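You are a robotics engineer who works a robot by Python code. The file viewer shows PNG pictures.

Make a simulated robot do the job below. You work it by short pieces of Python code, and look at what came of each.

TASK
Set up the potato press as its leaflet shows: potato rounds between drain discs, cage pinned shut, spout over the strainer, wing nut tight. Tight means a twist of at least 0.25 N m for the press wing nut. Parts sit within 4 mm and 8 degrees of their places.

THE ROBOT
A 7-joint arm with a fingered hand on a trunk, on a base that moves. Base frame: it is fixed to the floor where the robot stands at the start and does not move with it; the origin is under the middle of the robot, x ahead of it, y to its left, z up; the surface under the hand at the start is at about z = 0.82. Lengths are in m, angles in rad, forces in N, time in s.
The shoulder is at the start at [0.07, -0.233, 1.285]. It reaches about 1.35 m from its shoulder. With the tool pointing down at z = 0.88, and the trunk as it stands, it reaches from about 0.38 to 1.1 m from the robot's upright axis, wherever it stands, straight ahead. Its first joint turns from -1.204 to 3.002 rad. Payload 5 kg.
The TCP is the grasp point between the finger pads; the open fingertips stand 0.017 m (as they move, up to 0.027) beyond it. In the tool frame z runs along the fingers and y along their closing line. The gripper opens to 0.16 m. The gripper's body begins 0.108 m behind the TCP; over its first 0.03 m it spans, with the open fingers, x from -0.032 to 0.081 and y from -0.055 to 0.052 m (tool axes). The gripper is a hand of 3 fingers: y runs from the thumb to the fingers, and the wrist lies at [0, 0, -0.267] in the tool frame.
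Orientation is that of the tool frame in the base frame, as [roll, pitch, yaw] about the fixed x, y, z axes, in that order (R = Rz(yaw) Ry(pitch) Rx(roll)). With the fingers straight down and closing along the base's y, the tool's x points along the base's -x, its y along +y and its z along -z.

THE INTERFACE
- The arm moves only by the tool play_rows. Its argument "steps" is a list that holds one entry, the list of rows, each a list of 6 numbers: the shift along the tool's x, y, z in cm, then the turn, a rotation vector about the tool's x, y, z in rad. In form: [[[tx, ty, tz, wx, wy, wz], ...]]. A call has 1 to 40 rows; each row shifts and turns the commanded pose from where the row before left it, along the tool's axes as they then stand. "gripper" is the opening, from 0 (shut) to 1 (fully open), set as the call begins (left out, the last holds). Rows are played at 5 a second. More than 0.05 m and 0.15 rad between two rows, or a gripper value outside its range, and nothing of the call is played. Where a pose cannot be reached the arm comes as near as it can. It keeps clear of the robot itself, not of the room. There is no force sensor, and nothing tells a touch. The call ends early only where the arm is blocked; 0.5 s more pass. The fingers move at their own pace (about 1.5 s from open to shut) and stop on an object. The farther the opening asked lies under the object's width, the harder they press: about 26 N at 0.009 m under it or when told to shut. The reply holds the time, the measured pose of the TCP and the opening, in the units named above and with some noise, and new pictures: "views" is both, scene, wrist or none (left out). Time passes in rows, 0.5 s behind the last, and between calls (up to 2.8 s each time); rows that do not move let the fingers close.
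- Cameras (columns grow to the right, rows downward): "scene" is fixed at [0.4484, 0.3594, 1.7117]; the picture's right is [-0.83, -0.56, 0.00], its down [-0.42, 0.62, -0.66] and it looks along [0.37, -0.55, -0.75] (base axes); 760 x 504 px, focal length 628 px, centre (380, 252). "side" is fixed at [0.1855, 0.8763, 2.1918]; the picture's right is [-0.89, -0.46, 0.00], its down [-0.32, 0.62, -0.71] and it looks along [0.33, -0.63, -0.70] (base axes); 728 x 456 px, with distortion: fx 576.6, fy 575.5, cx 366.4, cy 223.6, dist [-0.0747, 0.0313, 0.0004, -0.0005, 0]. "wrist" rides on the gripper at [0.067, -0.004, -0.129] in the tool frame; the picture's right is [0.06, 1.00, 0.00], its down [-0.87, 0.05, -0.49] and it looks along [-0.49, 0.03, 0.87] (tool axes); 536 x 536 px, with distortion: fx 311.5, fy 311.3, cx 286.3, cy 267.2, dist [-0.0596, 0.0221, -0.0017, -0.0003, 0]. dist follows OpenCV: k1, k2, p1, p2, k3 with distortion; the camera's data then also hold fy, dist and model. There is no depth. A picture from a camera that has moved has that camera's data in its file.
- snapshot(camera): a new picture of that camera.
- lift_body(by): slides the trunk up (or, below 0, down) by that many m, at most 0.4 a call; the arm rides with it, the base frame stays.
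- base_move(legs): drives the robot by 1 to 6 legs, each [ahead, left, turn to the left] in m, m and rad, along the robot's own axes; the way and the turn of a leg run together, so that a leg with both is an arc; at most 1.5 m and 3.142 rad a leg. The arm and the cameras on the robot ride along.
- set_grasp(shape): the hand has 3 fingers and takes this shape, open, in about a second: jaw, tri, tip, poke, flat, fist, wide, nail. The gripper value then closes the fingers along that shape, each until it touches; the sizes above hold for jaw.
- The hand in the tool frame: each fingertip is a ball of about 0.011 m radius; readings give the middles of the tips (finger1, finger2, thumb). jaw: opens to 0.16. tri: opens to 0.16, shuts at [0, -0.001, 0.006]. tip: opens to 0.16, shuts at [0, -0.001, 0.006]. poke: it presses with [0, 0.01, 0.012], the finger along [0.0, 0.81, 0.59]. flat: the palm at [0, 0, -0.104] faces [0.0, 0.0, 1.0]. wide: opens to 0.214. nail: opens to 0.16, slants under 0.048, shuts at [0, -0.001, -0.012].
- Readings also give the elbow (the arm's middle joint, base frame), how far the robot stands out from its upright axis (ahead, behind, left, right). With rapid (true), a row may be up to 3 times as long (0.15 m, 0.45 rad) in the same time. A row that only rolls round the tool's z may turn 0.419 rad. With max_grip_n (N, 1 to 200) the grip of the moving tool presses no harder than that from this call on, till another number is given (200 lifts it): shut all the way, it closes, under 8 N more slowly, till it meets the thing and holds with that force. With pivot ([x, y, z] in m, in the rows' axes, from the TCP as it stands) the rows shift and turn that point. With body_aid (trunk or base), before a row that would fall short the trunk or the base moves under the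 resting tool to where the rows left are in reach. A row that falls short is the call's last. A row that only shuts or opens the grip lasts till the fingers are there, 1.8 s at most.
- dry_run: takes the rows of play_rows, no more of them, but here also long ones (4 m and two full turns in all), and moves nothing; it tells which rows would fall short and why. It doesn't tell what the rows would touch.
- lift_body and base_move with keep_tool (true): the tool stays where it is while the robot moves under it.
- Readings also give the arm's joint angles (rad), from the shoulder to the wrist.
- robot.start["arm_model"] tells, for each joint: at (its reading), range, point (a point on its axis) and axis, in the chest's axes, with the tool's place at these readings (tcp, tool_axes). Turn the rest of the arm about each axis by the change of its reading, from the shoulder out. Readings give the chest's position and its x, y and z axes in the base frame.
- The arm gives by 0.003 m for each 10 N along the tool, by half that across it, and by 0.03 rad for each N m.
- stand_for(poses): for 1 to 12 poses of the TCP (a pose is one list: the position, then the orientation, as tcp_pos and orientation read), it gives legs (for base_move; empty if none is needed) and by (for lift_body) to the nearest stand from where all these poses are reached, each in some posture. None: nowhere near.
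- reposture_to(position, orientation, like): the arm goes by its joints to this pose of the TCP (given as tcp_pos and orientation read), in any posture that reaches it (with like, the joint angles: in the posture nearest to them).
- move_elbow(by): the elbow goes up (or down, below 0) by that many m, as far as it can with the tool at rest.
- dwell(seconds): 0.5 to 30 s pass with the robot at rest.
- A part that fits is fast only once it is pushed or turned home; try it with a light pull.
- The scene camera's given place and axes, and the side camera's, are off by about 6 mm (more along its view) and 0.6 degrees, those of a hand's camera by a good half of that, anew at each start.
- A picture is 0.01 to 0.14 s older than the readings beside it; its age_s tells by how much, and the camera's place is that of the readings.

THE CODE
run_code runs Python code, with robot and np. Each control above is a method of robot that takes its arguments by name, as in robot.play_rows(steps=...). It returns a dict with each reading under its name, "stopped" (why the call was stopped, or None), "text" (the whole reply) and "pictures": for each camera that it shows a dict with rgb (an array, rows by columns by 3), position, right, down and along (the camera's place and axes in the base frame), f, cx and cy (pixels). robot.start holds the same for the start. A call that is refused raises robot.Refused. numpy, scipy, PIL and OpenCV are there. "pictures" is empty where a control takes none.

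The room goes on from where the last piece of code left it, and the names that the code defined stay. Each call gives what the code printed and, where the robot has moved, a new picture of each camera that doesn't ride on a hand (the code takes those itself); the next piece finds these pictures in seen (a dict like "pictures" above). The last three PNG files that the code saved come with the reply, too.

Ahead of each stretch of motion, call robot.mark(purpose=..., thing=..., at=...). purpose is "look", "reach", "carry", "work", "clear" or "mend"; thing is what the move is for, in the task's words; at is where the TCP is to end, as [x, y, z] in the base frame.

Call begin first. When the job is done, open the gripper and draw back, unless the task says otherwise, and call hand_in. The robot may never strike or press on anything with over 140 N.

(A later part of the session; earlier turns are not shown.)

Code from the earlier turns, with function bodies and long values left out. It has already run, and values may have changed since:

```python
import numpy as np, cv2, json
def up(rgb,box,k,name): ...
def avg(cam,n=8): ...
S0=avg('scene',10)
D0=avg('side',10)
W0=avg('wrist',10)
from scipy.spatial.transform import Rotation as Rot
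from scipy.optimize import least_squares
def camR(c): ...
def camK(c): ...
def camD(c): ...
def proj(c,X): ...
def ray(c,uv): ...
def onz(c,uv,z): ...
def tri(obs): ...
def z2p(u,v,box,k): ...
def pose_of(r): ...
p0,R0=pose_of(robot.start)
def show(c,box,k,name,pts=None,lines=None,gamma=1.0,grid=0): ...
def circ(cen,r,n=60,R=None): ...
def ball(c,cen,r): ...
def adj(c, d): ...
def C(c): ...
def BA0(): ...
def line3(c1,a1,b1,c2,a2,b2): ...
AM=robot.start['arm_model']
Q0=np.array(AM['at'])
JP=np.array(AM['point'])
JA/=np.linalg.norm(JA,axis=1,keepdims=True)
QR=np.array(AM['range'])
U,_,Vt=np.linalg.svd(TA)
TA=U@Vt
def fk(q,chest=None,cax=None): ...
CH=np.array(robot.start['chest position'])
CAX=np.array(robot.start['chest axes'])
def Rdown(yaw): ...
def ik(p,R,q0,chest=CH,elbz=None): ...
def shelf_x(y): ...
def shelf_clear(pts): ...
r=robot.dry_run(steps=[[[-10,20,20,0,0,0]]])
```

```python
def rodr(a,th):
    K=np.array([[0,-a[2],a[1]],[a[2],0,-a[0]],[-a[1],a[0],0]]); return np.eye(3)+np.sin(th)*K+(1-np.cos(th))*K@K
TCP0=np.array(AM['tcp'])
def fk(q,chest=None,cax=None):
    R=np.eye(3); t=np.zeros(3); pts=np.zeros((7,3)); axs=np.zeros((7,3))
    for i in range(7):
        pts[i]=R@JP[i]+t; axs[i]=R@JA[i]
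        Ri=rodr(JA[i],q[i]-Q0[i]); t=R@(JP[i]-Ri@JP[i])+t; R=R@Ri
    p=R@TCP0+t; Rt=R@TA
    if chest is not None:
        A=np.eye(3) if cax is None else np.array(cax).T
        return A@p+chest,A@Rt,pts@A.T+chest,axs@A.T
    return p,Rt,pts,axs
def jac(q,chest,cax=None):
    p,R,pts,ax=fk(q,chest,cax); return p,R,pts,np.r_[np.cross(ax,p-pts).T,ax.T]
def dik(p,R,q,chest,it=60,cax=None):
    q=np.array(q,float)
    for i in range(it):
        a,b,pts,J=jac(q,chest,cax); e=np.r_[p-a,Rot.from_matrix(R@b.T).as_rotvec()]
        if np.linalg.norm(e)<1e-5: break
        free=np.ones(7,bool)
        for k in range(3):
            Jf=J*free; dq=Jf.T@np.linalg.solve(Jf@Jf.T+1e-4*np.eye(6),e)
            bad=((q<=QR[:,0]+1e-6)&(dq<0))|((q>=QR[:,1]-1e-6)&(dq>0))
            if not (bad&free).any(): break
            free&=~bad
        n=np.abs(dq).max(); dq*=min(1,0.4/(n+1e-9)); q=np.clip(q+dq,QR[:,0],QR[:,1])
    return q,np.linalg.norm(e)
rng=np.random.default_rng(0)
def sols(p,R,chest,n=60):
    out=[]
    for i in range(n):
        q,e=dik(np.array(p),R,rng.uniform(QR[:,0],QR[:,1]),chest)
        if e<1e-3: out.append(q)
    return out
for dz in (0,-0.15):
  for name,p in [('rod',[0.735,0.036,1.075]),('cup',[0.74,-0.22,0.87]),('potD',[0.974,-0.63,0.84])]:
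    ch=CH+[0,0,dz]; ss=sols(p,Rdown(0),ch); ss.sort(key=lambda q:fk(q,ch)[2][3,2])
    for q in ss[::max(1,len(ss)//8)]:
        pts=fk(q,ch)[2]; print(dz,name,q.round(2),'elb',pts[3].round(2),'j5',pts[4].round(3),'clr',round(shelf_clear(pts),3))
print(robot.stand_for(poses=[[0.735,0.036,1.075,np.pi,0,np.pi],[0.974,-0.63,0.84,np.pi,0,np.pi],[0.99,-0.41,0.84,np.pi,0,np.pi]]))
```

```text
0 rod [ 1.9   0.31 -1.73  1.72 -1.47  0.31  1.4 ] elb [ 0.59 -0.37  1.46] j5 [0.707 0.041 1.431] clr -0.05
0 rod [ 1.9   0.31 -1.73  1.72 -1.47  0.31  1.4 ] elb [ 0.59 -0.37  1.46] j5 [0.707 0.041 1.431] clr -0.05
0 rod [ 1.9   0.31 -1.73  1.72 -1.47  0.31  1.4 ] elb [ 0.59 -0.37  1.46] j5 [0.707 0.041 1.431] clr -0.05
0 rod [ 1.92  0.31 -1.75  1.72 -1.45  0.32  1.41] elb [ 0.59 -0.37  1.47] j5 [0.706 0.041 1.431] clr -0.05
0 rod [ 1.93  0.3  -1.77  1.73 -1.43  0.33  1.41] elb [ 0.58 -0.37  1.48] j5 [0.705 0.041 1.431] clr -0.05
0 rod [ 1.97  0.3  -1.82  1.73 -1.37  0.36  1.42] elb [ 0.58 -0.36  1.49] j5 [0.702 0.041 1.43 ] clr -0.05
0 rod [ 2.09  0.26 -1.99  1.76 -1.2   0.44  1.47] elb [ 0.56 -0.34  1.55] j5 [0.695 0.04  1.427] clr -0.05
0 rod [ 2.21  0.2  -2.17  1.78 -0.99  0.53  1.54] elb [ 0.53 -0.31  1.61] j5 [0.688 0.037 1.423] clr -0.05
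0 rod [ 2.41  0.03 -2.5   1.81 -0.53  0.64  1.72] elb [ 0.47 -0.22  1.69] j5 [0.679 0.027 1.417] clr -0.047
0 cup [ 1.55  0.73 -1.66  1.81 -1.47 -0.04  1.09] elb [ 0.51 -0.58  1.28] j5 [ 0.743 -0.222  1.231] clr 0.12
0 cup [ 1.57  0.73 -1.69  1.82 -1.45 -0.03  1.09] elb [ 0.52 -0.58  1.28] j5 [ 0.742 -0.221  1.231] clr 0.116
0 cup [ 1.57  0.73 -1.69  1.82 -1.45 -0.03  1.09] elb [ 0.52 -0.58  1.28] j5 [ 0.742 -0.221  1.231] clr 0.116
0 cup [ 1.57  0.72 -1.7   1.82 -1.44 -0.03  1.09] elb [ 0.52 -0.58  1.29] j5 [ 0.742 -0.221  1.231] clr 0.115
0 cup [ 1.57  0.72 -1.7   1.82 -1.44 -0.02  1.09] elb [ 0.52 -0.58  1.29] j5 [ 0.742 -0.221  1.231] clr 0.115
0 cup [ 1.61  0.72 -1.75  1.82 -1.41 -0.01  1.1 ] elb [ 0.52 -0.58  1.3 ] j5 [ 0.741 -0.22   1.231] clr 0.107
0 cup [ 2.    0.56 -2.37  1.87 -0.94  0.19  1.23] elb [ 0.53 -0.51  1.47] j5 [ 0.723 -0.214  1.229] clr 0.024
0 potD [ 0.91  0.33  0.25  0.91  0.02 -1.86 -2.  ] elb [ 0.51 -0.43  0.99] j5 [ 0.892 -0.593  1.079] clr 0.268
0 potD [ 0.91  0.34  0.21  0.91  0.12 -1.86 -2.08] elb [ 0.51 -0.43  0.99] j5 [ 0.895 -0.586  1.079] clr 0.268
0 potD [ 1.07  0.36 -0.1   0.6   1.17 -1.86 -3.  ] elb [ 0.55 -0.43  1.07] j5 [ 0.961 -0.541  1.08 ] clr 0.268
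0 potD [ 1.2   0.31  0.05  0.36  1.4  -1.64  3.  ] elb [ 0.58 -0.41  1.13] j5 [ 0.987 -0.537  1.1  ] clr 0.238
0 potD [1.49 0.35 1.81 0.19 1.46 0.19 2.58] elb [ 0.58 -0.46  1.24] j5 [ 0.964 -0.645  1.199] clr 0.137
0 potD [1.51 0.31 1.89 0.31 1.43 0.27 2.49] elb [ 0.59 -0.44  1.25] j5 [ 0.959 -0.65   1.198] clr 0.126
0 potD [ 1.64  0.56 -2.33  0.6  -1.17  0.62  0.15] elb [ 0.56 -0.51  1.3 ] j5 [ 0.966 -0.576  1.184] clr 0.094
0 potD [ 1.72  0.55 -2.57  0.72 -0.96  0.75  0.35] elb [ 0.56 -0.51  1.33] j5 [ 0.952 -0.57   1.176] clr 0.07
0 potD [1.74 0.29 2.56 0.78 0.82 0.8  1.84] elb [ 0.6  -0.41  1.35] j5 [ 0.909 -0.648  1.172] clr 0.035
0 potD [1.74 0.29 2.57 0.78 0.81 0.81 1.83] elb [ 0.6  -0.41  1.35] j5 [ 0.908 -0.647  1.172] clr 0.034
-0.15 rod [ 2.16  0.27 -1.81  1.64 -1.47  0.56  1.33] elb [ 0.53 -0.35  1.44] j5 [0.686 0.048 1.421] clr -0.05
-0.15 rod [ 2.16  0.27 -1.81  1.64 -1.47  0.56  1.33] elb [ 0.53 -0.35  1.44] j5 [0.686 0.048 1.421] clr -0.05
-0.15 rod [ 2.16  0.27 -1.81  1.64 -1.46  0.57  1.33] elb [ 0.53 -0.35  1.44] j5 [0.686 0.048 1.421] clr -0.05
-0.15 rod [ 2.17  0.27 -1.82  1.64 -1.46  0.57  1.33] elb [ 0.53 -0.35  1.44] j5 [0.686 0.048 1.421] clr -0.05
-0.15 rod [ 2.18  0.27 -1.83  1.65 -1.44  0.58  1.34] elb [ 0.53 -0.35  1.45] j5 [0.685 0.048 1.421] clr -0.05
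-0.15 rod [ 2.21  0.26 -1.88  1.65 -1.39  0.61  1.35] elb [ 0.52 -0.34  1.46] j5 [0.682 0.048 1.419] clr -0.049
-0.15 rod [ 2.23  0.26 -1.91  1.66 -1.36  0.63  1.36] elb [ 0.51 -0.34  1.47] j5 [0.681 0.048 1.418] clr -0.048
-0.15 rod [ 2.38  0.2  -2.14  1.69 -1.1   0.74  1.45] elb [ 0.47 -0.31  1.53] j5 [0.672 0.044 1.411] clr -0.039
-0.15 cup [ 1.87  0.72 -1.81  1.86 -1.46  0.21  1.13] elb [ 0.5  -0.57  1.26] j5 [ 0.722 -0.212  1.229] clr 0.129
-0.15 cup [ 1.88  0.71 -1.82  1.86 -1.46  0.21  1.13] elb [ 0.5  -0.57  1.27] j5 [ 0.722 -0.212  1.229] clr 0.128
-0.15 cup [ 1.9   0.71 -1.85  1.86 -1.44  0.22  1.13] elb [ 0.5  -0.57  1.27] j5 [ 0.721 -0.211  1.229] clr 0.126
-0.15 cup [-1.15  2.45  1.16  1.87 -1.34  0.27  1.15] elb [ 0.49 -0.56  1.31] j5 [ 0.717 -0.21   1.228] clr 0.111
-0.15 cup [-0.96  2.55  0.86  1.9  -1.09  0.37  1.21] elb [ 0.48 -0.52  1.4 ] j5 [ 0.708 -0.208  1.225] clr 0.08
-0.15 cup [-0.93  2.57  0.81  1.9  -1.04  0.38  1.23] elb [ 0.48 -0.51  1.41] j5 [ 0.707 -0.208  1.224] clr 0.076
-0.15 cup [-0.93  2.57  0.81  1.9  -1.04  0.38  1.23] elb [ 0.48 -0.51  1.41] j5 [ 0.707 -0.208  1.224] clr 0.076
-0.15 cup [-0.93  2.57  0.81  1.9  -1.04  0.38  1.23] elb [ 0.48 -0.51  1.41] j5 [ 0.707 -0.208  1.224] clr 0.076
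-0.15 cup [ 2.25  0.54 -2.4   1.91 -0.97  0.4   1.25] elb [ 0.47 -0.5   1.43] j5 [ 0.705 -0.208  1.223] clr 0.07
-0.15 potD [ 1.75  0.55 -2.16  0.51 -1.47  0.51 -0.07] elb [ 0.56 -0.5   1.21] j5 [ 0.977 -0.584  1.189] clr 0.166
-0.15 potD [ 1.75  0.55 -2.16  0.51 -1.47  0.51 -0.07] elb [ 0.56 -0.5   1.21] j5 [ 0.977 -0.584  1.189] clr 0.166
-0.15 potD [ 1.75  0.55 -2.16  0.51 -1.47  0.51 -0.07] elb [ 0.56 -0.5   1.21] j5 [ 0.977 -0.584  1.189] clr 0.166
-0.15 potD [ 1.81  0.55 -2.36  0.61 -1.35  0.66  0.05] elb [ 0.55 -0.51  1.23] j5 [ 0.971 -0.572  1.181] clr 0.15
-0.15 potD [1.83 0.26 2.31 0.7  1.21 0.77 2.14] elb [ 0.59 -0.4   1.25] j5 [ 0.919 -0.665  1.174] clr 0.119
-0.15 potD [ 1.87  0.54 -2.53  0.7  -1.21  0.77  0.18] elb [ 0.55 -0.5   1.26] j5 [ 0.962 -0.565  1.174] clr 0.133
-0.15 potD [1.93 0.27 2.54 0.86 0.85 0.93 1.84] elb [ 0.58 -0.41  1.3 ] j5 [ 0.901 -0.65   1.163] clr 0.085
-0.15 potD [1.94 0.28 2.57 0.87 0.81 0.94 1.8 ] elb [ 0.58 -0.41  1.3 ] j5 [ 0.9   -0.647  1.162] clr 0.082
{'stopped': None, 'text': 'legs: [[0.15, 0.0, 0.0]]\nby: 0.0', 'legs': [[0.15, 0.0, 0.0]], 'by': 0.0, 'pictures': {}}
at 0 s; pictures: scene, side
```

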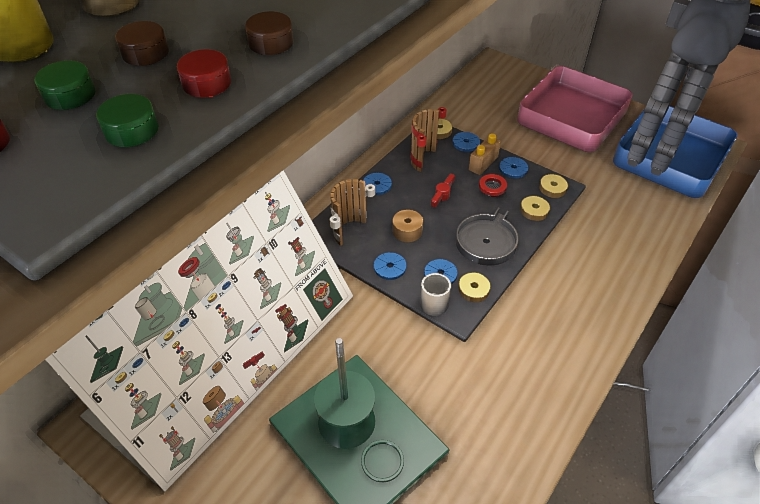

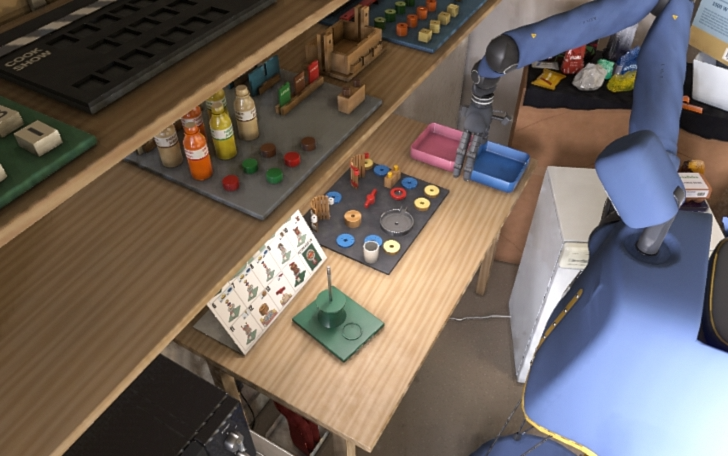

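```python
print('cab',tri([(C(S0),np.array([644,372])),(C(D0),np.array([509,305]))]),tri([(C(S0),np.array([655,503])),(C(D0),np.array([517,378]))]))
print(onz(C(D0),[(509,305),(518,382)],0.0), [onz(C(D0),[(548,166),(563,243)],z) for z in (0.7,0.8,0.9)])
print('upper',np.linalg.norm(JP[3]-JP[1]),'fore',np.linalg.norm(JP[4]-JP[3]),np.linalg.norm(JP[5]-JP[4]))
import time
def chest_of(dx,dy,th,dz):
    A=Rot.from_euler('z',th).as_matrix(); return np.array([dx,dy,CH[2]+dz])+A@np.array([0.0026,-0.008,0]),A.T
def selfmotion(p,R,q,ch,cax,step=0.06,n=60):
    q,e=dik(np.array(p),R,q,ch,cax=cax)
    if e>1e-3: return []
    out=[q]
    for sgn in (1,-1):
        qq=q.copy(); prev=None
        for i in range(n):
            J=jac(qq,ch,cax)[3]; nv=np.linalg.svd(J)[2][-1]
            if prev is None: nv=nv*sgn*np.sign(nv[np.argmax(np.abs(nv))])
            elif nv@prev<0: nv=-nv
            prev=nv; q2=qq+nv*step
            if (q2<QR[:,0]).any() or (q2>QR[:,1]).any(): break
            qq,e=dik(np.array(p),R,q2,ch,it=5,cax=cax)
            if e>1e-3: break
            out.append(qq) if sgn>0 else out.insert(0,qq)
    return out
ROD=[0.735,0.036,1.09]
seeds={'A':np.array([-0.5,2.4,0.6,1.8,-0.8,1.0,1.0]),'B':np.array([2.6,0.2,-2.3,1.6,-0.7,1.1,1.4]),'D':np.array([1.0,0.0,0.2,1.2,0,-1.9,-1.5])}
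t=time.time()
for br,dzs in (('A',(-0.3,-0.45,-0.6)),('B',(-0.3,-0.45,-0.6)),('D',(0.15,0.25))):
  for dz in dzs:
    for dx,dy in ((0,0),(0.1,0),(0.1,0.15),(-0.1,0)):
        ch,cax=chest_of(dx,dy,0,dz); txt=''
        for p in (ROD,[0.974,-0.63,0.85],[0.99,-0.41,0.85],[0.69,-0.6,0.85],[0.66,0.055,0.89]):
            ss=selfmotion(p,Rdown(0),seeds[br],ch,cax,0.1,30)
            if ss:
                cl=[shelf_clear(fk(q,ch,cax)[2]) for q in ss]; txt+=' | %2d %.3f..%.3f'%(len(ss),min(cl),max(cl))
            else: txt+=' |      none      '
        print(br,dz,dx,dy,txt)
print(time.time()-t)
```

```text
cab (array([ 0.3497, -0.8631,  0.0706]), [array([ 1.2, -0.9]), array([-0.6,  0.6])]) (array([ 0.2022, -0.4956,  0.0936]), [array([ 1.7, -0.8]), array([-0.9,  0.6])])
[[ 0.3537 -0.9261  0.    ]
 [ 0.1906 -0.5448  0.    ]] [array([[ 0.375 , -1.1251,  0.7   ],
       [ 0.2106, -0.7112,  0.7   ]]), array([[ 0.3622, -0.9909,  0.8   ],
       [ 0.2088, -0.6048,  0.8   ]]), array([[ 0.3494, -0.8568,  0.9   ],
       [ 0.2069, -0.4983,  0.9   ]])]
upper 0.5628848727759523 fore 0.4258872268570637 0.09420854525997101
A -0.3 0 0  |      none       |      none       |      none       | 13 0.155..0.166 |      none      
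A -0.3 0.1 0  |      none       |  9 0.104..0.156 |  4 0.117..0.147 | 13 0.141..0.166 |      none      
A -0.3 0.1 0.15  |      none       | 11 0.138..0.194 |  7 0.109..0.153 | 14 0.145..0.166 |  4 0.105..0.123
A -0.3 -0.1 0  |      none       |      none       |      none       | 11 0.168..0.170 |      none      
A -0.45 0 0  |      none       |      none       |      none       |  7 0.181..0.188 |      none      
A -0.45 0.1 0  |      none       |      none       |      none       |  7 0.181..0.184 |      none      
A -0.45 0.1 0.15  |      none       |      none       |      none       |  8 0.182..0.185 |      none      
A -0.45 -0.1 0  |      none       |      none       |      none       |  5 0.186..0.193 |      none      
A -0.6 0 0  |      none       |      none       |      none       |      none       |      none      
A -0.6 0.1 0  |      none       |      none       |      none       |      none       |      none      
A -0.6 0.1 0.15  |      none       |      none       |      none       |      none       |      none      
A -0.6 -0.1 0  |      none       |      none       |      none       |      none       |      none      
B -0.3 0 0  | 13 -0.035..-0.010 |      none       |  5 0.147..0.169 |  1 0.166..0.166 | 18 0.125..0.146
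B -0.3 0.1 0  | 16 -0.035..-0.016 |  3 0.144..0.158 |  6 0.097..0.143 |      none       | 20 0.049..0.130
B -0.3 0.1 0.15  | 11 -0.038..-0.019 |      none       |  3 0.137..0.153 |      none       | 15 0.105..0.127
B -0.3 -0.1 0  | 10 -0.033..-0.006 |      none       |      none       |  3 0.168..0.169 | 15 0.143..0.163
B -0.45 0 0  |      none       |      none       |      none       |      none       | 17 0.163..0.187
B -0.45 0.1 0  | 10 -0.007..0.008 |      none       |  1 0.182..0.182 |      none       | 17 0.157..0.179
B -0.45 0.1 0.15  |  5 -0.015..-0.004 |      none       |      none       |      none       | 13 0.166..0.180
B -0.45 -0.1 0  |      none       |      none       |      none       |      none       | 14 0.166..0.194
B -0.6 0 0  |  3 0.018..0.018 |      none       |      none       |      none       | 14 0.196..0.215
B -0.6 0.1 0  |      none       |      none       |      none       |      none       |  9 0.193..0.209
B -0.6 0.1 0.15  |      none       |      none       |      none       |      none       |  5 0.191..0.201
B -0.6 -0.1 0  |      none       |      none       |      none       |      none       |  9 0.204..0.217
D 0.15 0 0  |      none       | 39 0.101..0.252 | 47 0.175..0.258 |      none       |      none      
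D 0.15 0.1 0  |      none       | 37 0.239..0.258 | 28 0.258..0.258 |      none       |      none      
D 0.15 0.1 0.15  |      none       | 42 0.067..0.258 | 37 0.253..0.258 |  2 0.259..0.259 |      none      
D 0.15 -0.1 0  |      none       |      none       | 61 0.143..0.144 | 22 0.258..0.258 |      none      
D 0.25 0 0  |      none       | 21 0.066..0.155 | 52 0.036..0.226 | 34 0.258..0.258 | 18 0.219..0.219
D 0.25 0.1 0  |      none       | 48 0.096..0.251 | 40 0.221..0.258 | 28 0.258..0.258 | 11 0.219..0.219
D 0.25 0.1 0.15  |      none       | 32 0.026..0.171 | 49 0.114..0.258 | 29 0.258..0.258 |  7 0.219..0.219
D 0.25 -0.1 0  |      none       |      none       |      none       | 35 0.258..0.258 | 28 0.219..0.219
5.185405731201172
at 0 s; pictures: none, as the robot has not moved
```

```python
p_,R_,pts,ax=fk(robot.start['joint angles'],CH,CAX); pts=pts+(p0-p_)
c=C(D0)
show(D0,(440,0,600,140),8,'a.png',pts=proj(c,pts[3:]),lines=[ball(c,pts[4],0.045),ball(c,pts[5],0.035),ball(c,pts[6],0.03),ball(c,pts[3]*0.5+pts[4]*0.5,0.05),ball(c,pts[3]*0.25+pts[4]*0.75,0.045)],gamma=0.7)
def Rtool(yaw,tilt=0.,taz=0.):
    # yaw about vertical, then lean so that fingers point toward azimuth taz by angle tilt
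    axis=np.array([np.sin(taz),-np.cos(taz),0])
    return Rot.from_rotvec(axis*tilt).as_matrix()@Rdown(yaw)
print(Rtool(0,0.2))
def shelf_clear(pts):
    best=9
    t=np.linspace(0,1,20)[:,None]
    for a,b,r in [(pts[3],pts[4],0.048),(pts[4],pts[5],0.04),(pts[5],pts[6],0.035),(pts[1],pts[3],0.06)]:
        P=a+(b-a)*t; dx=np.maximum(0,shelf_x(P[:,1])-P[:,0]); dz=np.maximum(0,np.maximum(1.424-P[:,2],P[:,2]-1.47))
        best=min(best,np.hypot(dx,dz).min()-r)
    return best
for tilt in (0,5,10,15,20):
  for dz in (0,-0.15,-0.3,-0.4):
    txt=''
    for dx,dy in ((0,0),(0.1,0),(0,0.15),(0.1,0.15),(0.1,0.3)):
        ch,cax=chest_of(dx,dy,0,dz)
        ss=selfmotion(ROD,Rtool(0,np.radians(tilt)),np.array([2.4,0.2,-2.1,1.7,-1.0,0.7,1.4]),ch,cax,0.1,30)
        if ss:
            cl=[shelf_clear(fk(q,ch,cax)[2]) for q in ss]; txt+=' | %2d %6.3f..%6.3f'%(len(ss),min(cl),max(cl))
        else: txt+=' |       none       '
    print(tilt,dz,txt)
```

```text
[[-0.9801  0.      0.1987]
 [ 0.      1.      0.    ]
 [-0.1987  0.     -0.9801]]
0 0  | 16 -0.048..-0.048 | 17 -0.048..-0.048 | 13 -0.048..-0.048 | 14 -0.048..-0.048 | 11 -0.048..-0.048
0 -0.15  | 16 -0.048..-0.029 | 18 -0.048..-0.037 | 11 -0.048..-0.036 | 13 -0.048..-0.038 |  8 -0.048..-0.046
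0 -0.3  | 13 -0.031..-0.005 | 16 -0.034..-0.011 |  9 -0.038..-0.015 | 11 -0.035..-0.015 |  5 -0.039..-0.030
0 -0.4  | 10 -0.010.. 0.010 | 14 -0.014.. 0.007 |  4 -0.016..-0.007 |  8 -0.019..-0.001 |  2 -0.024..-0.022
5 0  | 16 -0.048..-0.026 | 17 -0.048..-0.035 | 14 -0.048..-0.032 | 14 -0.048..-0.038 | 11 -0.048..-0.042
5 -0.15  | 16 -0.031..-0.009 | 18 -0.030..-0.015 | 13 -0.033..-0.013 | 14 -0.030..-0.016 | 10 -0.032..-0.021
5 -0.3  | 14 -0.013.. 0.009 | 16 -0.010.. 0.006 | 10 -0.018.. 0.003 | 11 -0.011.. 0.003 |  7 -0.018..-0.007
5 -0.4  | 11  0.003.. 0.019 | 11  0.004.. 0.017 |  7 -0.007.. 0.012 |  8 -0.003.. 0.012 |  3 -0.011..-0.005
10 0  | 17 -0.030..-0.008 | 17 -0.042..-0.014 | 14 -0.030..-0.013 | 15 -0.029..-0.018 | 12 -0.029..-0.021
10 -0.15  | 16 -0.010.. 0.008 | 18 -0.009.. 0.004 | 13 -0.011.. 0.004 | 14 -0.009.. 0.002 | 10 -0.009..-0.002
10 -0.3  | 14  0.006.. 0.020 | 15  0.007.. 0.019 | 11  0.004.. 0.017 | 12  0.006.. 0.017 |  7  0.005.. 0.012
10 -0.4  | 13  0.015.. 0.027 | 11  0.016.. 0.025 |  9  0.011.. 0.023 |  7  0.015.. 0.022 |  3  0.011.. 0.014
15 0  | 17 -0.007.. 0.013 | 18 -0.033.. 0.007 | 14 -0.007.. 0.008 | 15 -0.006.. 0.003 | 12 -0.006.. 0.000
15 -0.15  | 16  0.012.. 0.025 | 18  0.002.. 0.022 | 14  0.010.. 0.022 | 14  0.013.. 0.021 | 11  0.013.. 0.018
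15 -0.3  | 15  0.023.. 0.034 | 14  0.025.. 0.033 | 12  0.022.. 0.032 | 11  0.025.. 0.032 |  7  0.024.. 0.028
15 -0.4  | 14  0.030.. 0.037 | 10  0.032.. 0.036 | 10  0.029.. 0.036 |  7  0.030.. 0.034 |  3  0.029.. 0.031
20 0  | 17  0.014.. 0.034 | 18 -0.026.. 0.030 | 15  0.013.. 0.029 | 15 -0.001.. 0.024 | 13  0.015.. 0.021
20 -0.15  | 17  0.032.. 0.044 | 18  0.006.. 0.043 | 14  0.032.. 0.042 | 14  0.036.. 0.041 | 11  0.035.. 0.039
20 -0.3  | 15  0.044.. 0.050 | 13  0.045.. 0.049 | 12  0.043.. 0.049 | 11  0.045.. 0.049 |  7  0.044.. 0.047
20 -0.4  | 14  0.048.. 0.050 | 10  0.048.. 0.050 | 11  0.047.. 0.050 |  7  0.048.. 0.050 |  3  0.048.. 0.048
at 0 s; pictures: a.png
```

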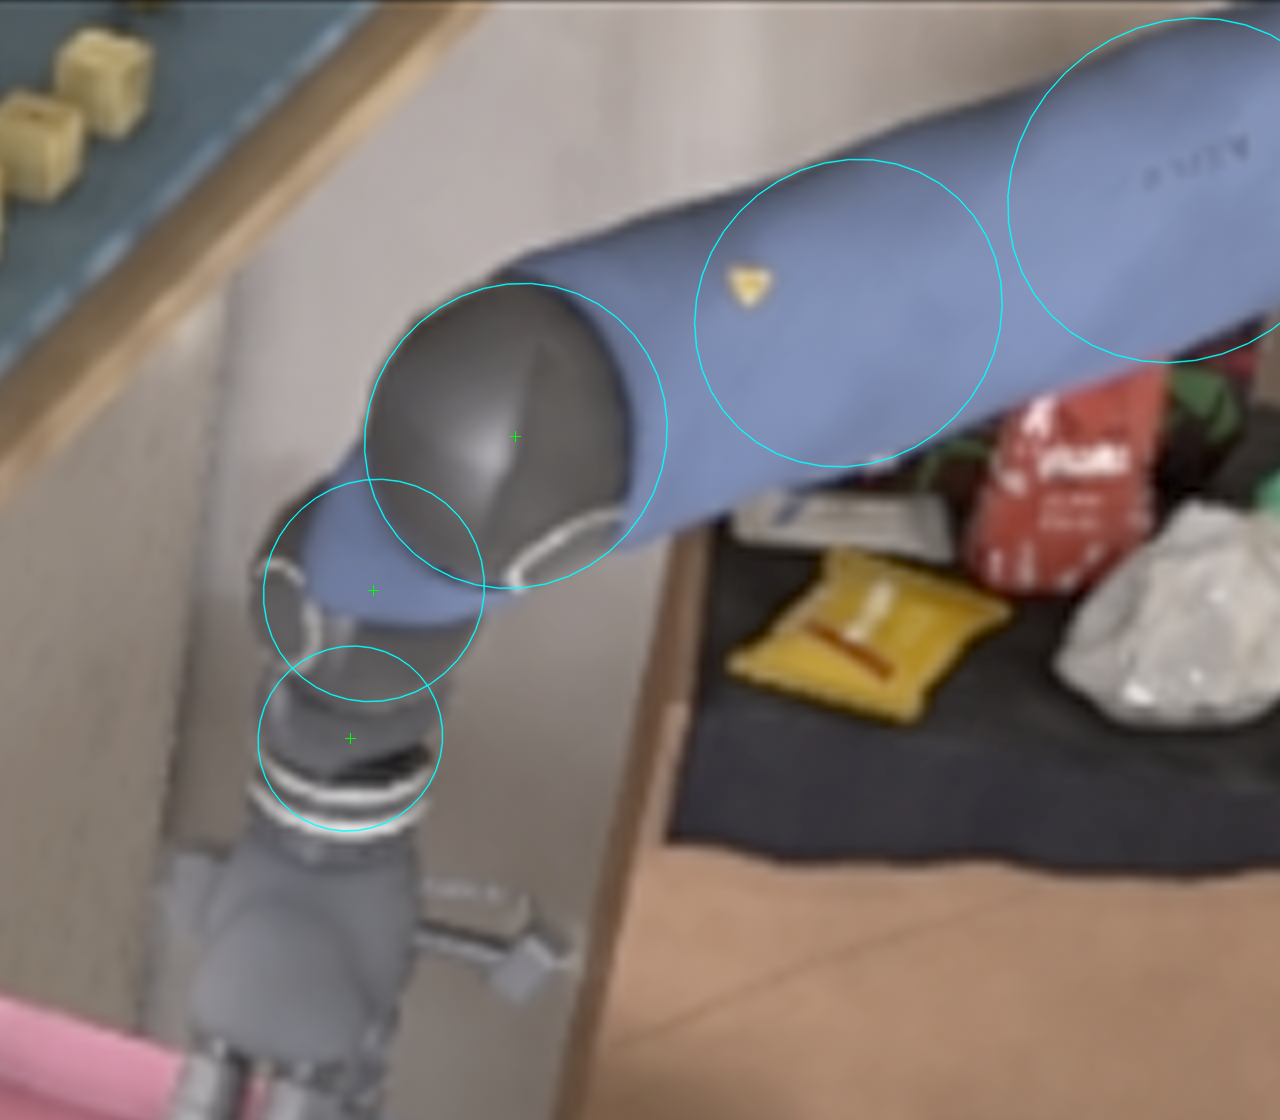

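```python
targets={'rod':[0.735,0.036,1.09],'ring':[0.66,0.055,0.885],'potD':[0.974,-0.63,0.85],'disc3':[0.99,-0.41,0.85],'potA':[0.69,-0.6,0.85],'potC':[0.70,-0.287,0.85],'wcage':[0.98,-0.28,0.93],'rcage':[0.97,-0.53,0.93],'potDup':[0.974,-0.63,0.97]}
def seedD(p,ch):
    d=np.array(p[:2])-(ch[:2]+[0.07,-0.233]); az=np.arctan2(d[1],d[0])
    return np.array([0.6,-az*0.5,-az*0.3,1.2,0,-1.8,-1.6])
def Dsol(p,R,ch,cax):
    best=[]
    for sd in (seedD(p,ch),seedD(p,ch)+[0,0,0.5,0,0,0,0],seedD(p,ch)+[0,0,-0.5,0,0,0,0]):
        ss=[q for q in selfmotion(p,R,sd,ch,cax,0.08,20) if q[5]<-1.0]
        if len(ss)>len(best): best=ss
    return best
for tilt in (0,4):
 for dz in (0.24,):
  for dx,dy,th in ((0,0,0),(-0.08,0,0),(-0.14,0,0),(0,-0.2,0),(-0.04,-0.2,0),(-0.04,-0.2,0.3),(0,-0.2,0.3),(-0.08,-0.2,0.3),(-0.08,-0.1,0.3)):
    ch,cax=chest_of(dx,dy,th,dz); txt=''
    for k,p in targets.items():
        ss=Dsol(p,Rtool(0,np.radians(tilt)),ch,cax)
        txt+=' %s:'%k+('%d(%.2f)'%(len(ss),max(q[5] for q in ss if abs(q[4])<=min(abs(x[4]) for x in ss)+1e-9)) if ss else '--')
    print(tilt,dz,dx,dy,th,txt)
show(D0,(480,100,728,456),4,'a.png',grid=25,gamma=0.9)
```

```text
0 0.24 0 0 0  rod:-- ring:21(-1.96) potD:29(-1.42) disc3:41(-1.58) potA:39(-1.86) potC:32(-1.91) wcage:41(-1.78) rcage:41(-1.71) potDup:41(-1.69)
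0 0.24 -0.08 0 0  rod:-- ring:31(-1.91) potD:-- disc3:-- potA:41(-1.80) potC:39(-1.86) wcage:41(-1.60) rcage:22(-1.45) potDup:--
0 0.24 -0.14 0 0  rod:-- ring:40(-1.86) potD:-- disc3:-- potA:41(-1.74) potC:41(-1.82) wcage:-- rcage:-- potDup:--
0 0.24 0 -0.2 0  rod:-- ring:31(-1.88) potD:41(-1.60) disc3:41(-1.61) potA:32(-1.91) potC:33(-1.90) wcage:41(-1.76) rcage:41(-1.79) potDup:41(-1.82)
0 0.24 -0.04 -0.2 0  rod:-- ring:34(-1.85) potD:41(-1.51) disc3:41(-1.52) potA:35(-1.88) potC:36(-1.88) wcage:41(-1.68) rcage:41(-1.71) potDup:41(-1.74)
0 0.24 -0.04 -0.2 0.3  rod:-- ring:30(-1.92) potD:41(-1.64) disc3:41(-1.66) potA:31(-1.91) potC:31(-1.92) wcage:41(-1.81) rcage:41(-1.82) potDup:41(-1.85)
0 0.24 0 -0.2 0.3  rod:-- ring:26(-1.94) potD:41(-1.70) disc3:41(-1.72) potA:29(-1.93) potC:28(-1.93) wcage:41(-1.86) rcage:39(-1.88) potDup:34(-1.91)
0 0.24 -0.08 -0.2 0.3  rod:-- ring:35(-1.89) potD:41(-1.56) disc3:41(-1.59) potA:34(-1.89) potC:33(-1.90) wcage:41(-1.74) rcage:41(-1.76) potDup:41(-1.78)
0 0.24 -0.08 -0.1 0.3  rod:-- ring:27(-1.93) potD:40(-1.47) disc3:41(-1.57) potA:37(-1.87) potC:33(-1.90) wcage:41(-1.75) rcage:41(-1.72) potDup:41(-1.72)
4 0.24 0 0 0  rod:-- ring:32(-1.91) potD:40(-1.42) disc3:41(-1.55) potA:41(-1.81) potC:41(-1.85) wcage:41(-1.74) rcage:41(-1.68) potDup:41(-1.67)
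4 0.24 -0.08 0 0  rod:-- ring:39(-1.86) potD:-- disc3:18(-1.27) potA:41(-1.75) potC:41(-1.81) wcage:41(-1.58) rcage:38(-1.48) potDup:41(-1.31)
4 0.24 -0.14 0 0  rod:-- ring:41(-1.81) potD:-- disc3:-- potA:41(-1.69) potC:41(-1.76) wcage:-- rcage:-- potDup:--
4 0.24 0 -0.2 0  rod:-- ring:36(-1.84) potD:41(-1.57) disc3:41(-1.58) potA:40(-1.85) potC:40(-1.84) wcage:41(-1.72) rcage:41(-1.75) potDup:41(-1.78)
4 0.24 -0.04 -0.2 0  rod:-- ring:40(-1.81) potD:41(-1.49) disc3:41(-1.50) potA:41(-1.83) potC:41(-1.82) wcage:41(-1.65) rcage:41(-1.68) potDup:41(-1.71)
4 0.24 -0.04 -0.2 0.3  rod:-- ring:36(-1.87) potD:41(-1.60) disc3:41(-1.62) potA:40(-1.85) potC:40(-1.85) wcage:41(-1.76) rcage:41(-1.78) potDup:41(-1.81)
4 0.24 0 -0.2 0.3  rod:-- ring:34(-1.90) potD:41(-1.66) disc3:41(-1.68) potA:38(-1.87) potC:39(-1.87) wcage:41(-1.82) rcage:41(-1.83) potDup:40(-1.87)
4 0.24 -0.08 -0.2 0.3  rod:-- ring:38(-1.85) potD:41(-1.53) disc3:41(-1.55) potA:41(-1.84) potC:41(-1.84) wcage:41(-1.70) rcage:41(-1.72) potDup:41(-1.75)
4 0.24 -0.08 -0.1 0.3  rod:-- ring:35(-1.88) potD:41(-1.46) disc3:41(-1.54) potA:41(-1.82) potC:40(-1.84) wcage:41(-1.72) rcage:41(-1.69) potDup:41(-1.69)
at 0 s; pictures: a.png
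```

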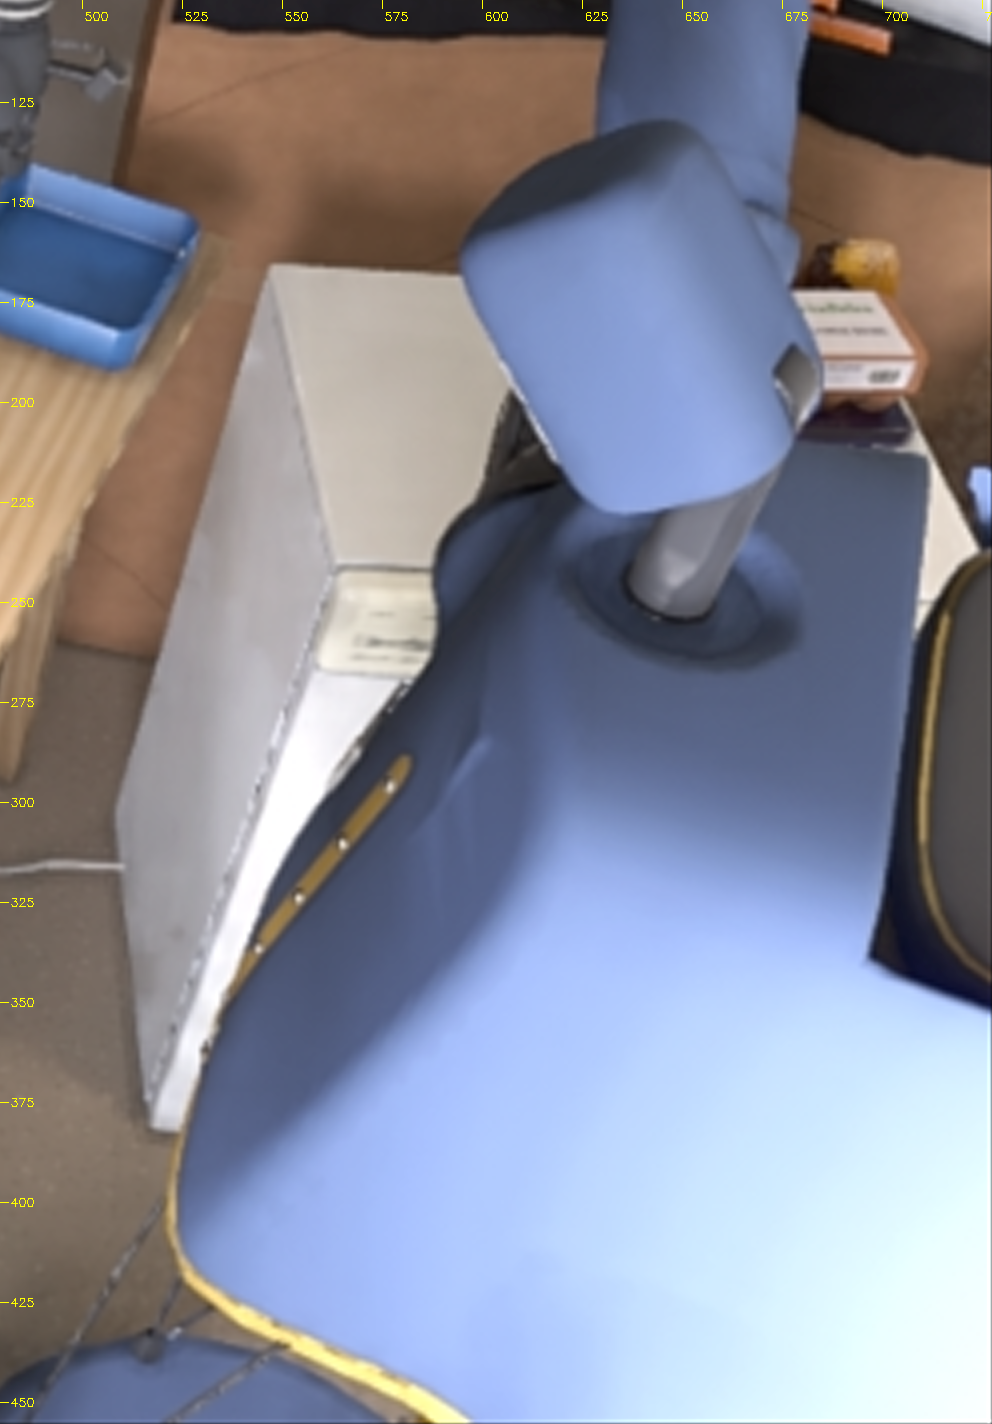

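```python
targets={'potA':[0.69,-0.6,0.85],'potD':[0.974,-0.63,0.85],'disc3':[0.99,-0.41,0.85],'potC':[0.70,-0.287,0.85],'ring':[0.66,0.055,0.885],'potDup':[0.974,-0.63,0.97],'potAup':[0.69,-0.6,0.97]}
def Bsol(p,R,ch,cax,full=True):
    best=[]
    for sd in ([2.4,0.2,-2.1,1.7,-1.0,0.7,1.4],[2.2,0.7,-2.2,1.6,-1.2,0.6,0.6],[2.0,0.5,-2.3,0.8,-1.2,0.8,0.3],[2.6,0.9,-2.3,2.0,-1.3,0.7,0.8]):
        ss=[q for q in selfmotion(p,R,np.array(sd),ch,cax,0.1,15) if q[2]<0 and q[0]>0.5]
        if ss: return ss
    return []
t=time.time()
for dz in (-0.3,-0.4):
 for th in (0,-0.35,-0.7):
  for dx,dy in ((0,0),(0.12,0),(0.12,-0.15),(0.12,0.15)):
    ch,cax=chest_of(dx,dy,th,dz); txt=''
    for tilt in (0,6):
        ss=Bsol([0.735,0.036,1.078],Rtool(0,np.radians(tilt)),ch,cax)
        cl=[shelf_clear(fk(q,ch,cax)[2]) for q in ss]; txt+=' rod%d:'%tilt+('%2d %6.3f..%6.3f'%(len(ss),min(cl),max(cl)) if ss else '       none      ')
    for k,p in targets.items():
        ss=Bsol(p,Rtool(0,np.radians(6)),ch,cax); txt+=' %s:%2d'%(k,len(ss))
    print(dz,th,dx,dy,txt)
print(time.time()-t)
```

```text
-0.3 0 0 0  rod0:14 -0.027.. 0.002 rod6:14 -0.005.. 0.021 potA: 2 potD: 5 disc3: 9 potC:10 ring:17 potDup: 0 potAup: 0
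-0.3 0 0.12 0  rod0:17 -0.027..-0.005 rod6:15 -0.003.. 0.015 potA: 0 potD: 5 disc3: 9 potC:10 ring:20 potDup: 2 potAup: 0
-0.3 0 0.12 -0.15  rod0:20 -0.025..-0.003 rod6:19 -0.002.. 0.016 potA: 3 potD: 8 disc3:10 potC:15 ring:22 potDup: 5 potAup: 1
-0.3 0 0.12 0.15  rod0:11 -0.027..-0.008 rod6:12 -0.004.. 0.013 potA: 0 potD: 4 disc3: 6 potC: 4 ring:17 potDup: 0 potAup: 0
-0.3 -0.35 0 0  rod0:21 -0.020.. 0.011 rod6:21 -0.004.. 0.026 potA:10 potD: 0 disc3: 9 potC:15 ring:22 potDup: 0 potAup: 8
-0.3 -0.35 0.12 0  rod0:21 -0.026.. 0.001 rod6:18 -0.004.. 0.019 potA: 9 potD:10 disc3:12 potC:15 ring:21 potDup: 5 potAup: 6
-0.3 -0.35 0.12 -0.15  rod0:21 -0.021.. 0.004 rod6:20  0.000.. 0.022 potA:12 potD:12 disc3:15 potC:20 ring:19 potDup: 9 potAup:10
-0.3 -0.35 0.12 0.15  rod0:19 -0.029..-0.000 rod6:18 -0.007.. 0.019 potA: 7 potD: 0 disc3:11 potC:12 ring:21 potDup: 0 potAup: 4
-0.3 -0.7 0 0  rod0:       none       rod6:       none       potA:14 potD: 0 disc3: 0 potC:20 ring:11 potDup: 0 potAup:13
-0.3 -0.7 0.12 0  rod0:22 -0.024.. 0.007 rod6:19 -0.005.. 0.024 potA:14 potD: 0 disc3:15 potC:21 ring:20 potDup: 0 potAup:12
-0.3 -0.7 0.12 -0.15  rod0:       none       rod6:       none       potA:16 potD:14 disc3:14 potC:22 ring: 0 potDup:11 potAup:16
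-0.3 -0.7 0.12 0.15  rod0:22 -0.028.. 0.005 rod6:21 -0.013.. 0.022 potA:12 potD: 0 disc3:11 potC:17 ring:22 potDup: 0 potAup:10
-0.4 0 0 0  rod0:10 -0.001.. 0.018 rod6:12  0.009.. 0.031 potA: 0 potD: 0 disc3: 5 potC: 9 ring:17 potDup: 0 potAup: 0
-0.4 0 0.12 0  rod0:12 -0.006.. 0.014 rod6:11  0.011.. 0.028 potA: 0 potD: 3 disc3: 6 potC: 9 ring:16 potDup: 0 potAup: 0
-0.4 0 0.12 -0.15  rod0:18  0.001.. 0.016 rod6:16  0.016.. 0.031 potA: 1 potD: 5 disc3: 8 potC:14 ring:19 potDup: 1 potAup: 0
-0.4 0 0.12 0.15  rod0: 7 -0.010.. 0.005 rod6: 7  0.008.. 0.023 potA: 0 potD: 0 disc3: 4 potC: 2 ring:14 potDup: 0 potAup: 0
-0.4 -0.35 0 0  rod0:20  0.020.. 0.028 rod6:20  0.014.. 0.035 potA: 8 potD: 0 disc3: 0 potC:14 ring:22 potDup: 0 potAup: 5
-0.4 -0.35 0.12 0  rod0:20 -0.006.. 0.018 rod6:15  0.011.. 0.031 potA: 7 potD: 6 disc3:11 potC:15 ring:18 potDup: 0 potAup: 4
-0.4 -0.35 0.12 -0.15  rod0:20  0.009.. 0.023 rod6:18  0.019.. 0.033 potA:10 potD: 9 disc3:14 potC:20 ring:18 potDup: 5 potAup: 8
-0.4 -0.35 0.12 0.15  rod0:16 -0.009.. 0.017 rod6:14  0.005.. 0.029 potA: 4 potD: 0 disc3: 8 potC:10 ring:18 potDup: 0 potAup: 1
-0.4 -0.7 0 0  rod0:       none       rod6:       none       potA:13 potD: 0 disc3: 0 potC:20 ring:16 potDup: 0 potAup: 9
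-0.4 -0.7 0.12 0  rod0:21  0.005.. 0.024 rod6:16  0.011.. 0.033 potA:13 potD: 0 disc3:13 potC:21 ring:18 potDup: 0 potAup:11
-0.4 -0.7 0.12 -0.15  rod0:       none       rod6:       none       potA:16 potD:11 disc3: 0 potC:22 ring: 0 potDup: 0 potAup:15
-0.4 -0.7 0.12 0.15  rod0:21 -0.005.. 0.021 rod6:18  0.003.. 0.032 potA:10 potD: 0 disc3: 0 potC:16 ring:19 potDup: 0 potAup: 6
7.906311511993408
at 0 s; pictures: none, as the robot has not moved
```

```python
c=C(D0)
# cabinet vertical edge: foot and top
foot=onz(c,z2p(153,1130,(480,100),4),0.0); foot2=onz(c,z2p(115,820,(480,100),4),0.0); print(foot,foot2)
for z in (0.8,0.85,0.9): print(z,onz(c,[z2p(335,568,(480,100),4),z2p(272,265,(480,100),4),z2p(435,570,(480,100),4),z2p(930,602,(480,100),4)],z))
targets={'potA':[0.69,-0.6,0.85],'potD':[0.974,-0.63,0.85],'disc3':[0.99,-0.41,0.85],'potC':[0.70,-0.287,0.85],'ring':[0.66,0.055,0.885],'potDup':[0.96,-0.63,0.97],'potAup':[0.69,-0.6,0.97],'mid':[0.72,-0.2,1.08]}
def Asol(p,R,ch,cax):
    for sd in ([-0.5,2.4,0.6,1.8,-0.8,1.0,1.0],[-0.3,2.2,-0.8,1.5,0,1.0,0.5],[0,2.0,-1.2,1.0,0,1.0,0.],[-0.5,2.3,-0.3,1.8,-0.5,1.0,0.5]):
        ss=[q for q in selfmotion(p,R,np.array(sd),ch,cax,0.1,15) if q[1]>1.57 and q[5]>0]
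        if ss: return ss
    return []
t=time.time()
for fn,stands in ((Bsol,[(0.12,-0.15,-0.2),(0.12,-0.15,-0.35),(0.14,-0.1,-0.35),(0.14,-0.15,-0.5)]),(Asol,[(-0.05,-0.2,0.9),(-0.1,-0.15,1.2),(-0.05,-0.22,0.7),(-0.12,-0.25,1.2)])):
 for dz in (-0.3,-0.38,-0.46,-0.52):
  for dx,dy,th in stands:
    ch,cax=chest_of(dx,dy,th,dz); txt=''
    for tilt in (0,6):
        ss=fn([0.735,0.036,1.078],Rtool(0,np.radians(tilt)),ch,cax)
        cl=[shelf_clear(fk(q,ch,cax)[2]) for q in ss]; txt+=' rod%d:'%tilt+('%2d %6.3f..%6.3f'%(len(ss),min(cl),max(cl)) if ss else '       none      ')
    for k,p in targets.items():
        ss=fn(p,Rtool(0,0),ch,cax); txt+=' %s:%2d'%(k,len(ss))
    print(fn.__name__[0],dz,th,dx,dy,txt)
print(time.time()-t)
```

```text
[ 0.1909 -0.544   0.    ] [ 0.357  -0.9269  0.    ]
0.8 [[ 0.2092 -0.6118  0.8   ]
 [ 0.3637 -0.991   0.8   ]
 [ 0.1323 -0.6493  0.8   ]
 [-0.2563 -0.8101  0.8   ]]
0.85 [[ 0.2083 -0.5583  0.85  ]
 [ 0.3573 -0.9239  0.85  ]
 [ 0.1341 -0.5945  0.85  ]
 [-0.2405 -0.7495  0.85  ]]
0.9 [[ 0.2074 -0.5048  0.9   ]
 [ 0.3508 -0.8568  0.9   ]
 [ 0.136  -0.5397  0.9   ]
 [-0.2247 -0.6889  0.9   ]]
B -0.3 -0.2 0.12 -0.15  rod0:20 -0.021.. 0.001 rod6:21 -0.002.. 0.020 potA: 8 potD: 8 disc3:12 potC:17 ring:22 potDup: 5 potAup: 5 mid:17
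B -0.3 -0.35 0.12 -0.15  rod0:21 -0.021.. 0.004 rod6:20  0.000.. 0.022 potA:10 potD: 9 disc3:13 potC:19 ring:20 potDup: 6 potAup: 9 mid:20
B -0.3 -0.35 0.14 -0.1  rod0:21 -0.024.. 0.001 rod6:18 -0.002.. 0.019 potA: 9 potD: 9 disc3:12 potC:17 ring:22 potDup: 5 potAup: 7 mid:18
B -0.3 -0.5 0.14 -0.15  rod0:21 -0.018.. 0.006 rod6:19 -0.002.. 0.023 potA:13 potD:10 disc3:15 potC:22 ring:15 potDup: 7 potAup:11 mid:19
B -0.38 -0.2 0.12 -0.15  rod0:19 -0.001.. 0.016 rod6:19  0.013.. 0.030 potA: 6 potD: 6 disc3: 9 potC:16 ring:22 potDup: 1 potAup: 4 mid:14
B -0.38 -0.35 0.12 -0.15  rod0:20  0.002.. 0.019 rod6:18  0.016.. 0.031 potA:10 potD: 7 disc3:12 potC:20 ring:21 potDup: 0 potAup: 7 mid:17
B -0.38 -0.35 0.14 -0.1  rod0:20 -0.005.. 0.015 rod6:16  0.013.. 0.030 potA: 8 potD: 6 disc3:11 potC:18 ring:20 potDup: 0 potAup: 5 mid:14
B -0.38 -0.5 0.14 -0.15  rod0:18  0.011.. 0.020 rod6:16  0.014.. 0.032 potA:12 potD: 8 disc3:14 potC:22 ring:19 potDup: 0 potAup:10 mid:16
B -0.46 -0.2 0.12 -0.15  rod0:19  0.027.. 0.032 rod6:16  0.030.. 0.038 potA: 5 potD: 2 disc3: 7 potC:16 ring:20 potDup: 0 potAup: 1 mid: 9
B -0.46 -0.35 0.12 -0.15  rod0:16  0.028.. 0.036 rod6:17  0.033.. 0.039 potA: 7 potD: 2 disc3: 8 potC:19 ring:20 potDup: 0 potAup: 4 mid:12
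B -0.46 -0.35 0.14 -0.1  rod0:20  0.025.. 0.031 rod6:12  0.029.. 0.037 potA: 6 potD: 1 disc3: 8 potC:18 ring:18 potDup: 0 potAup: 3 mid: 8
B -0.46 -0.5 0.14 -0.15  rod0:16  0.027.. 0.037 rod6: 8  0.037.. 0.039 potA:11 potD: 1 disc3:12 potC:20 ring:19 potDup: 0 potAup: 8 mid:12
B -0.52 -0.2 0.12 -0.15  rod0:16  0.037.. 0.039 rod6:12  0.041.. 0.041 potA: 4 potD: 0 disc3: 4 potC:15 ring:19 potDup: 0 potAup: 0 mid: 1
B -0.52 -0.35 0.12 -0.15  rod0:16  0.038.. 0.039 rod6: 5  0.041.. 0.041 potA: 6 potD: 0 disc3: 2 potC:18 ring:19 potDup: 0 potAup: 2 mid: 3
B -0.52 -0.35 0.14 -0.1  rod0:16  0.034.. 0.039 rod6: 7  0.041.. 0.041 potA: 5 potD: 0 disc3: 4 potC:16 ring:17 potDup: 0 potAup: 1 mid: 0
B -0.52 -0.5 0.14 -0.15  rod0:16  0.039.. 0.039 rod6:       none       potA:10 potD: 0 disc3: 5 potC:18 ring:17 potDup: 0 potAup: 5 mid: 0
A -0.3 0.9 -0.05 -0.2  rod0: 3 -0.027..-0.021 rod6: 3 -0.004.. 0.001 potA: 7 potD:16 disc3:17 potC:11 ring:11 potDup:16 potAup: 2 mid: 4
A -0.3 1.2 -0.1 -0.15  rod0: 4 -0.028..-0.019 rod6: 4 -0.005.. 0.003 potA:14 potD:16 disc3:16 potC: 6 ring:10 potDup:16 potAup: 7 mid: 0
A -0.3 0.7 -0.05 -0.22  rod0:       none       rod6:       none       potA:11 potD:19 disc3:16 potC:12 ring: 7 potDup:16 potAup: 6 mid: 4
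A -0.3 1.2 -0.12 -0.25  rod0: 4 -0.027..-0.017 rod6: 5 -0.006.. 0.006 potA:10 potD:16 disc3:16 potC:10 ring:12 potDup:16 potAup: 0 mid: 2
A -0.38 0.9 -0.05 -0.2  rod0:       none       rod6:       none       potA: 3 potD:16 disc3:16 potC: 8 ring: 8 potDup:16 potAup: 0 mid: 0
A -0.38 1.2 -0.1 -0.15  rod0:       none       rod6: 1  0.006.. 0.006 potA: 9 potD:16 disc3:16 potC: 3 ring: 8 potDup:21 potAup: 4 mid: 0
A -0.38 0.7 -0.05 -0.22  rod0:       none       rod6:       none       potA: 7 potD:18 disc3:13 potC: 9 ring: 4 potDup:11 potAup: 3 mid: 0
A -0.38 1.2 -0.12 -0.25  rod0:       none       rod6: 1  0.007.. 0.007 potA: 6 potD:16 disc3:16 potC: 6 ring: 9 potDup:16 potAup: 0 mid: 0
A -0.46 0.9 -0.05 -0.2  rod0:       none       rod6:       none       potA: 1 potD:16 disc3:12 potC: 5 ring: 5 potDup:14 potAup: 0 mid: 0
A -0.46 1.2 -0.1 -0.15  rod0:       none       rod6:       none       potA: 6 potD:19 disc3:16 potC: 0 ring: 5 potDup:18 potAup: 0 mid: 0
A -0.46 0.7 -0.05 -0.22  rod0:       none       rod6:       none       potA: 4 potD:15 disc3: 9 potC: 6 ring: 0 potDup: 5 potAup: 0 mid: 0
A -0.46 1.2 -0.12 -0.25  rod0:       none       rod6:       none       potA: 0 potD:16 disc3:16 potC: 3 ring: 6 potDup:19 potAup: 0 mid: 0
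A -0.52 0.9 -0.05 -0.2  rod0:       none       rod6:       none       potA: 0 potD:16 disc3: 8 potC: 3 ring: 2 potDup:14 potAup: 0 mid: 0
A -0.52 1.2 -0.1 -0.15  rod0:       none       rod6:       none       potA: 3 potD:20 disc3:16 potC: 0 ring: 2 potDup:16 potAup: 0 mid: 0
A -0.52 0.7 -0.05 -0.22  rod0:       none       rod6:       none       potA: 2 potD:11 disc3: 3 potC: 5 ring: 0 potDup: 0 potAup: 0 mid: 0
A -0.52 1.2 -0.12 -0.25  rod0:       none       rod6:       none       potA: 0 potD:21 disc3:16 potC: 1 ring: 3 potDup:17 potAup: 0 mid: 0
11.179303407669067
at 0 s; pictures: none, as the robot has not moved
```

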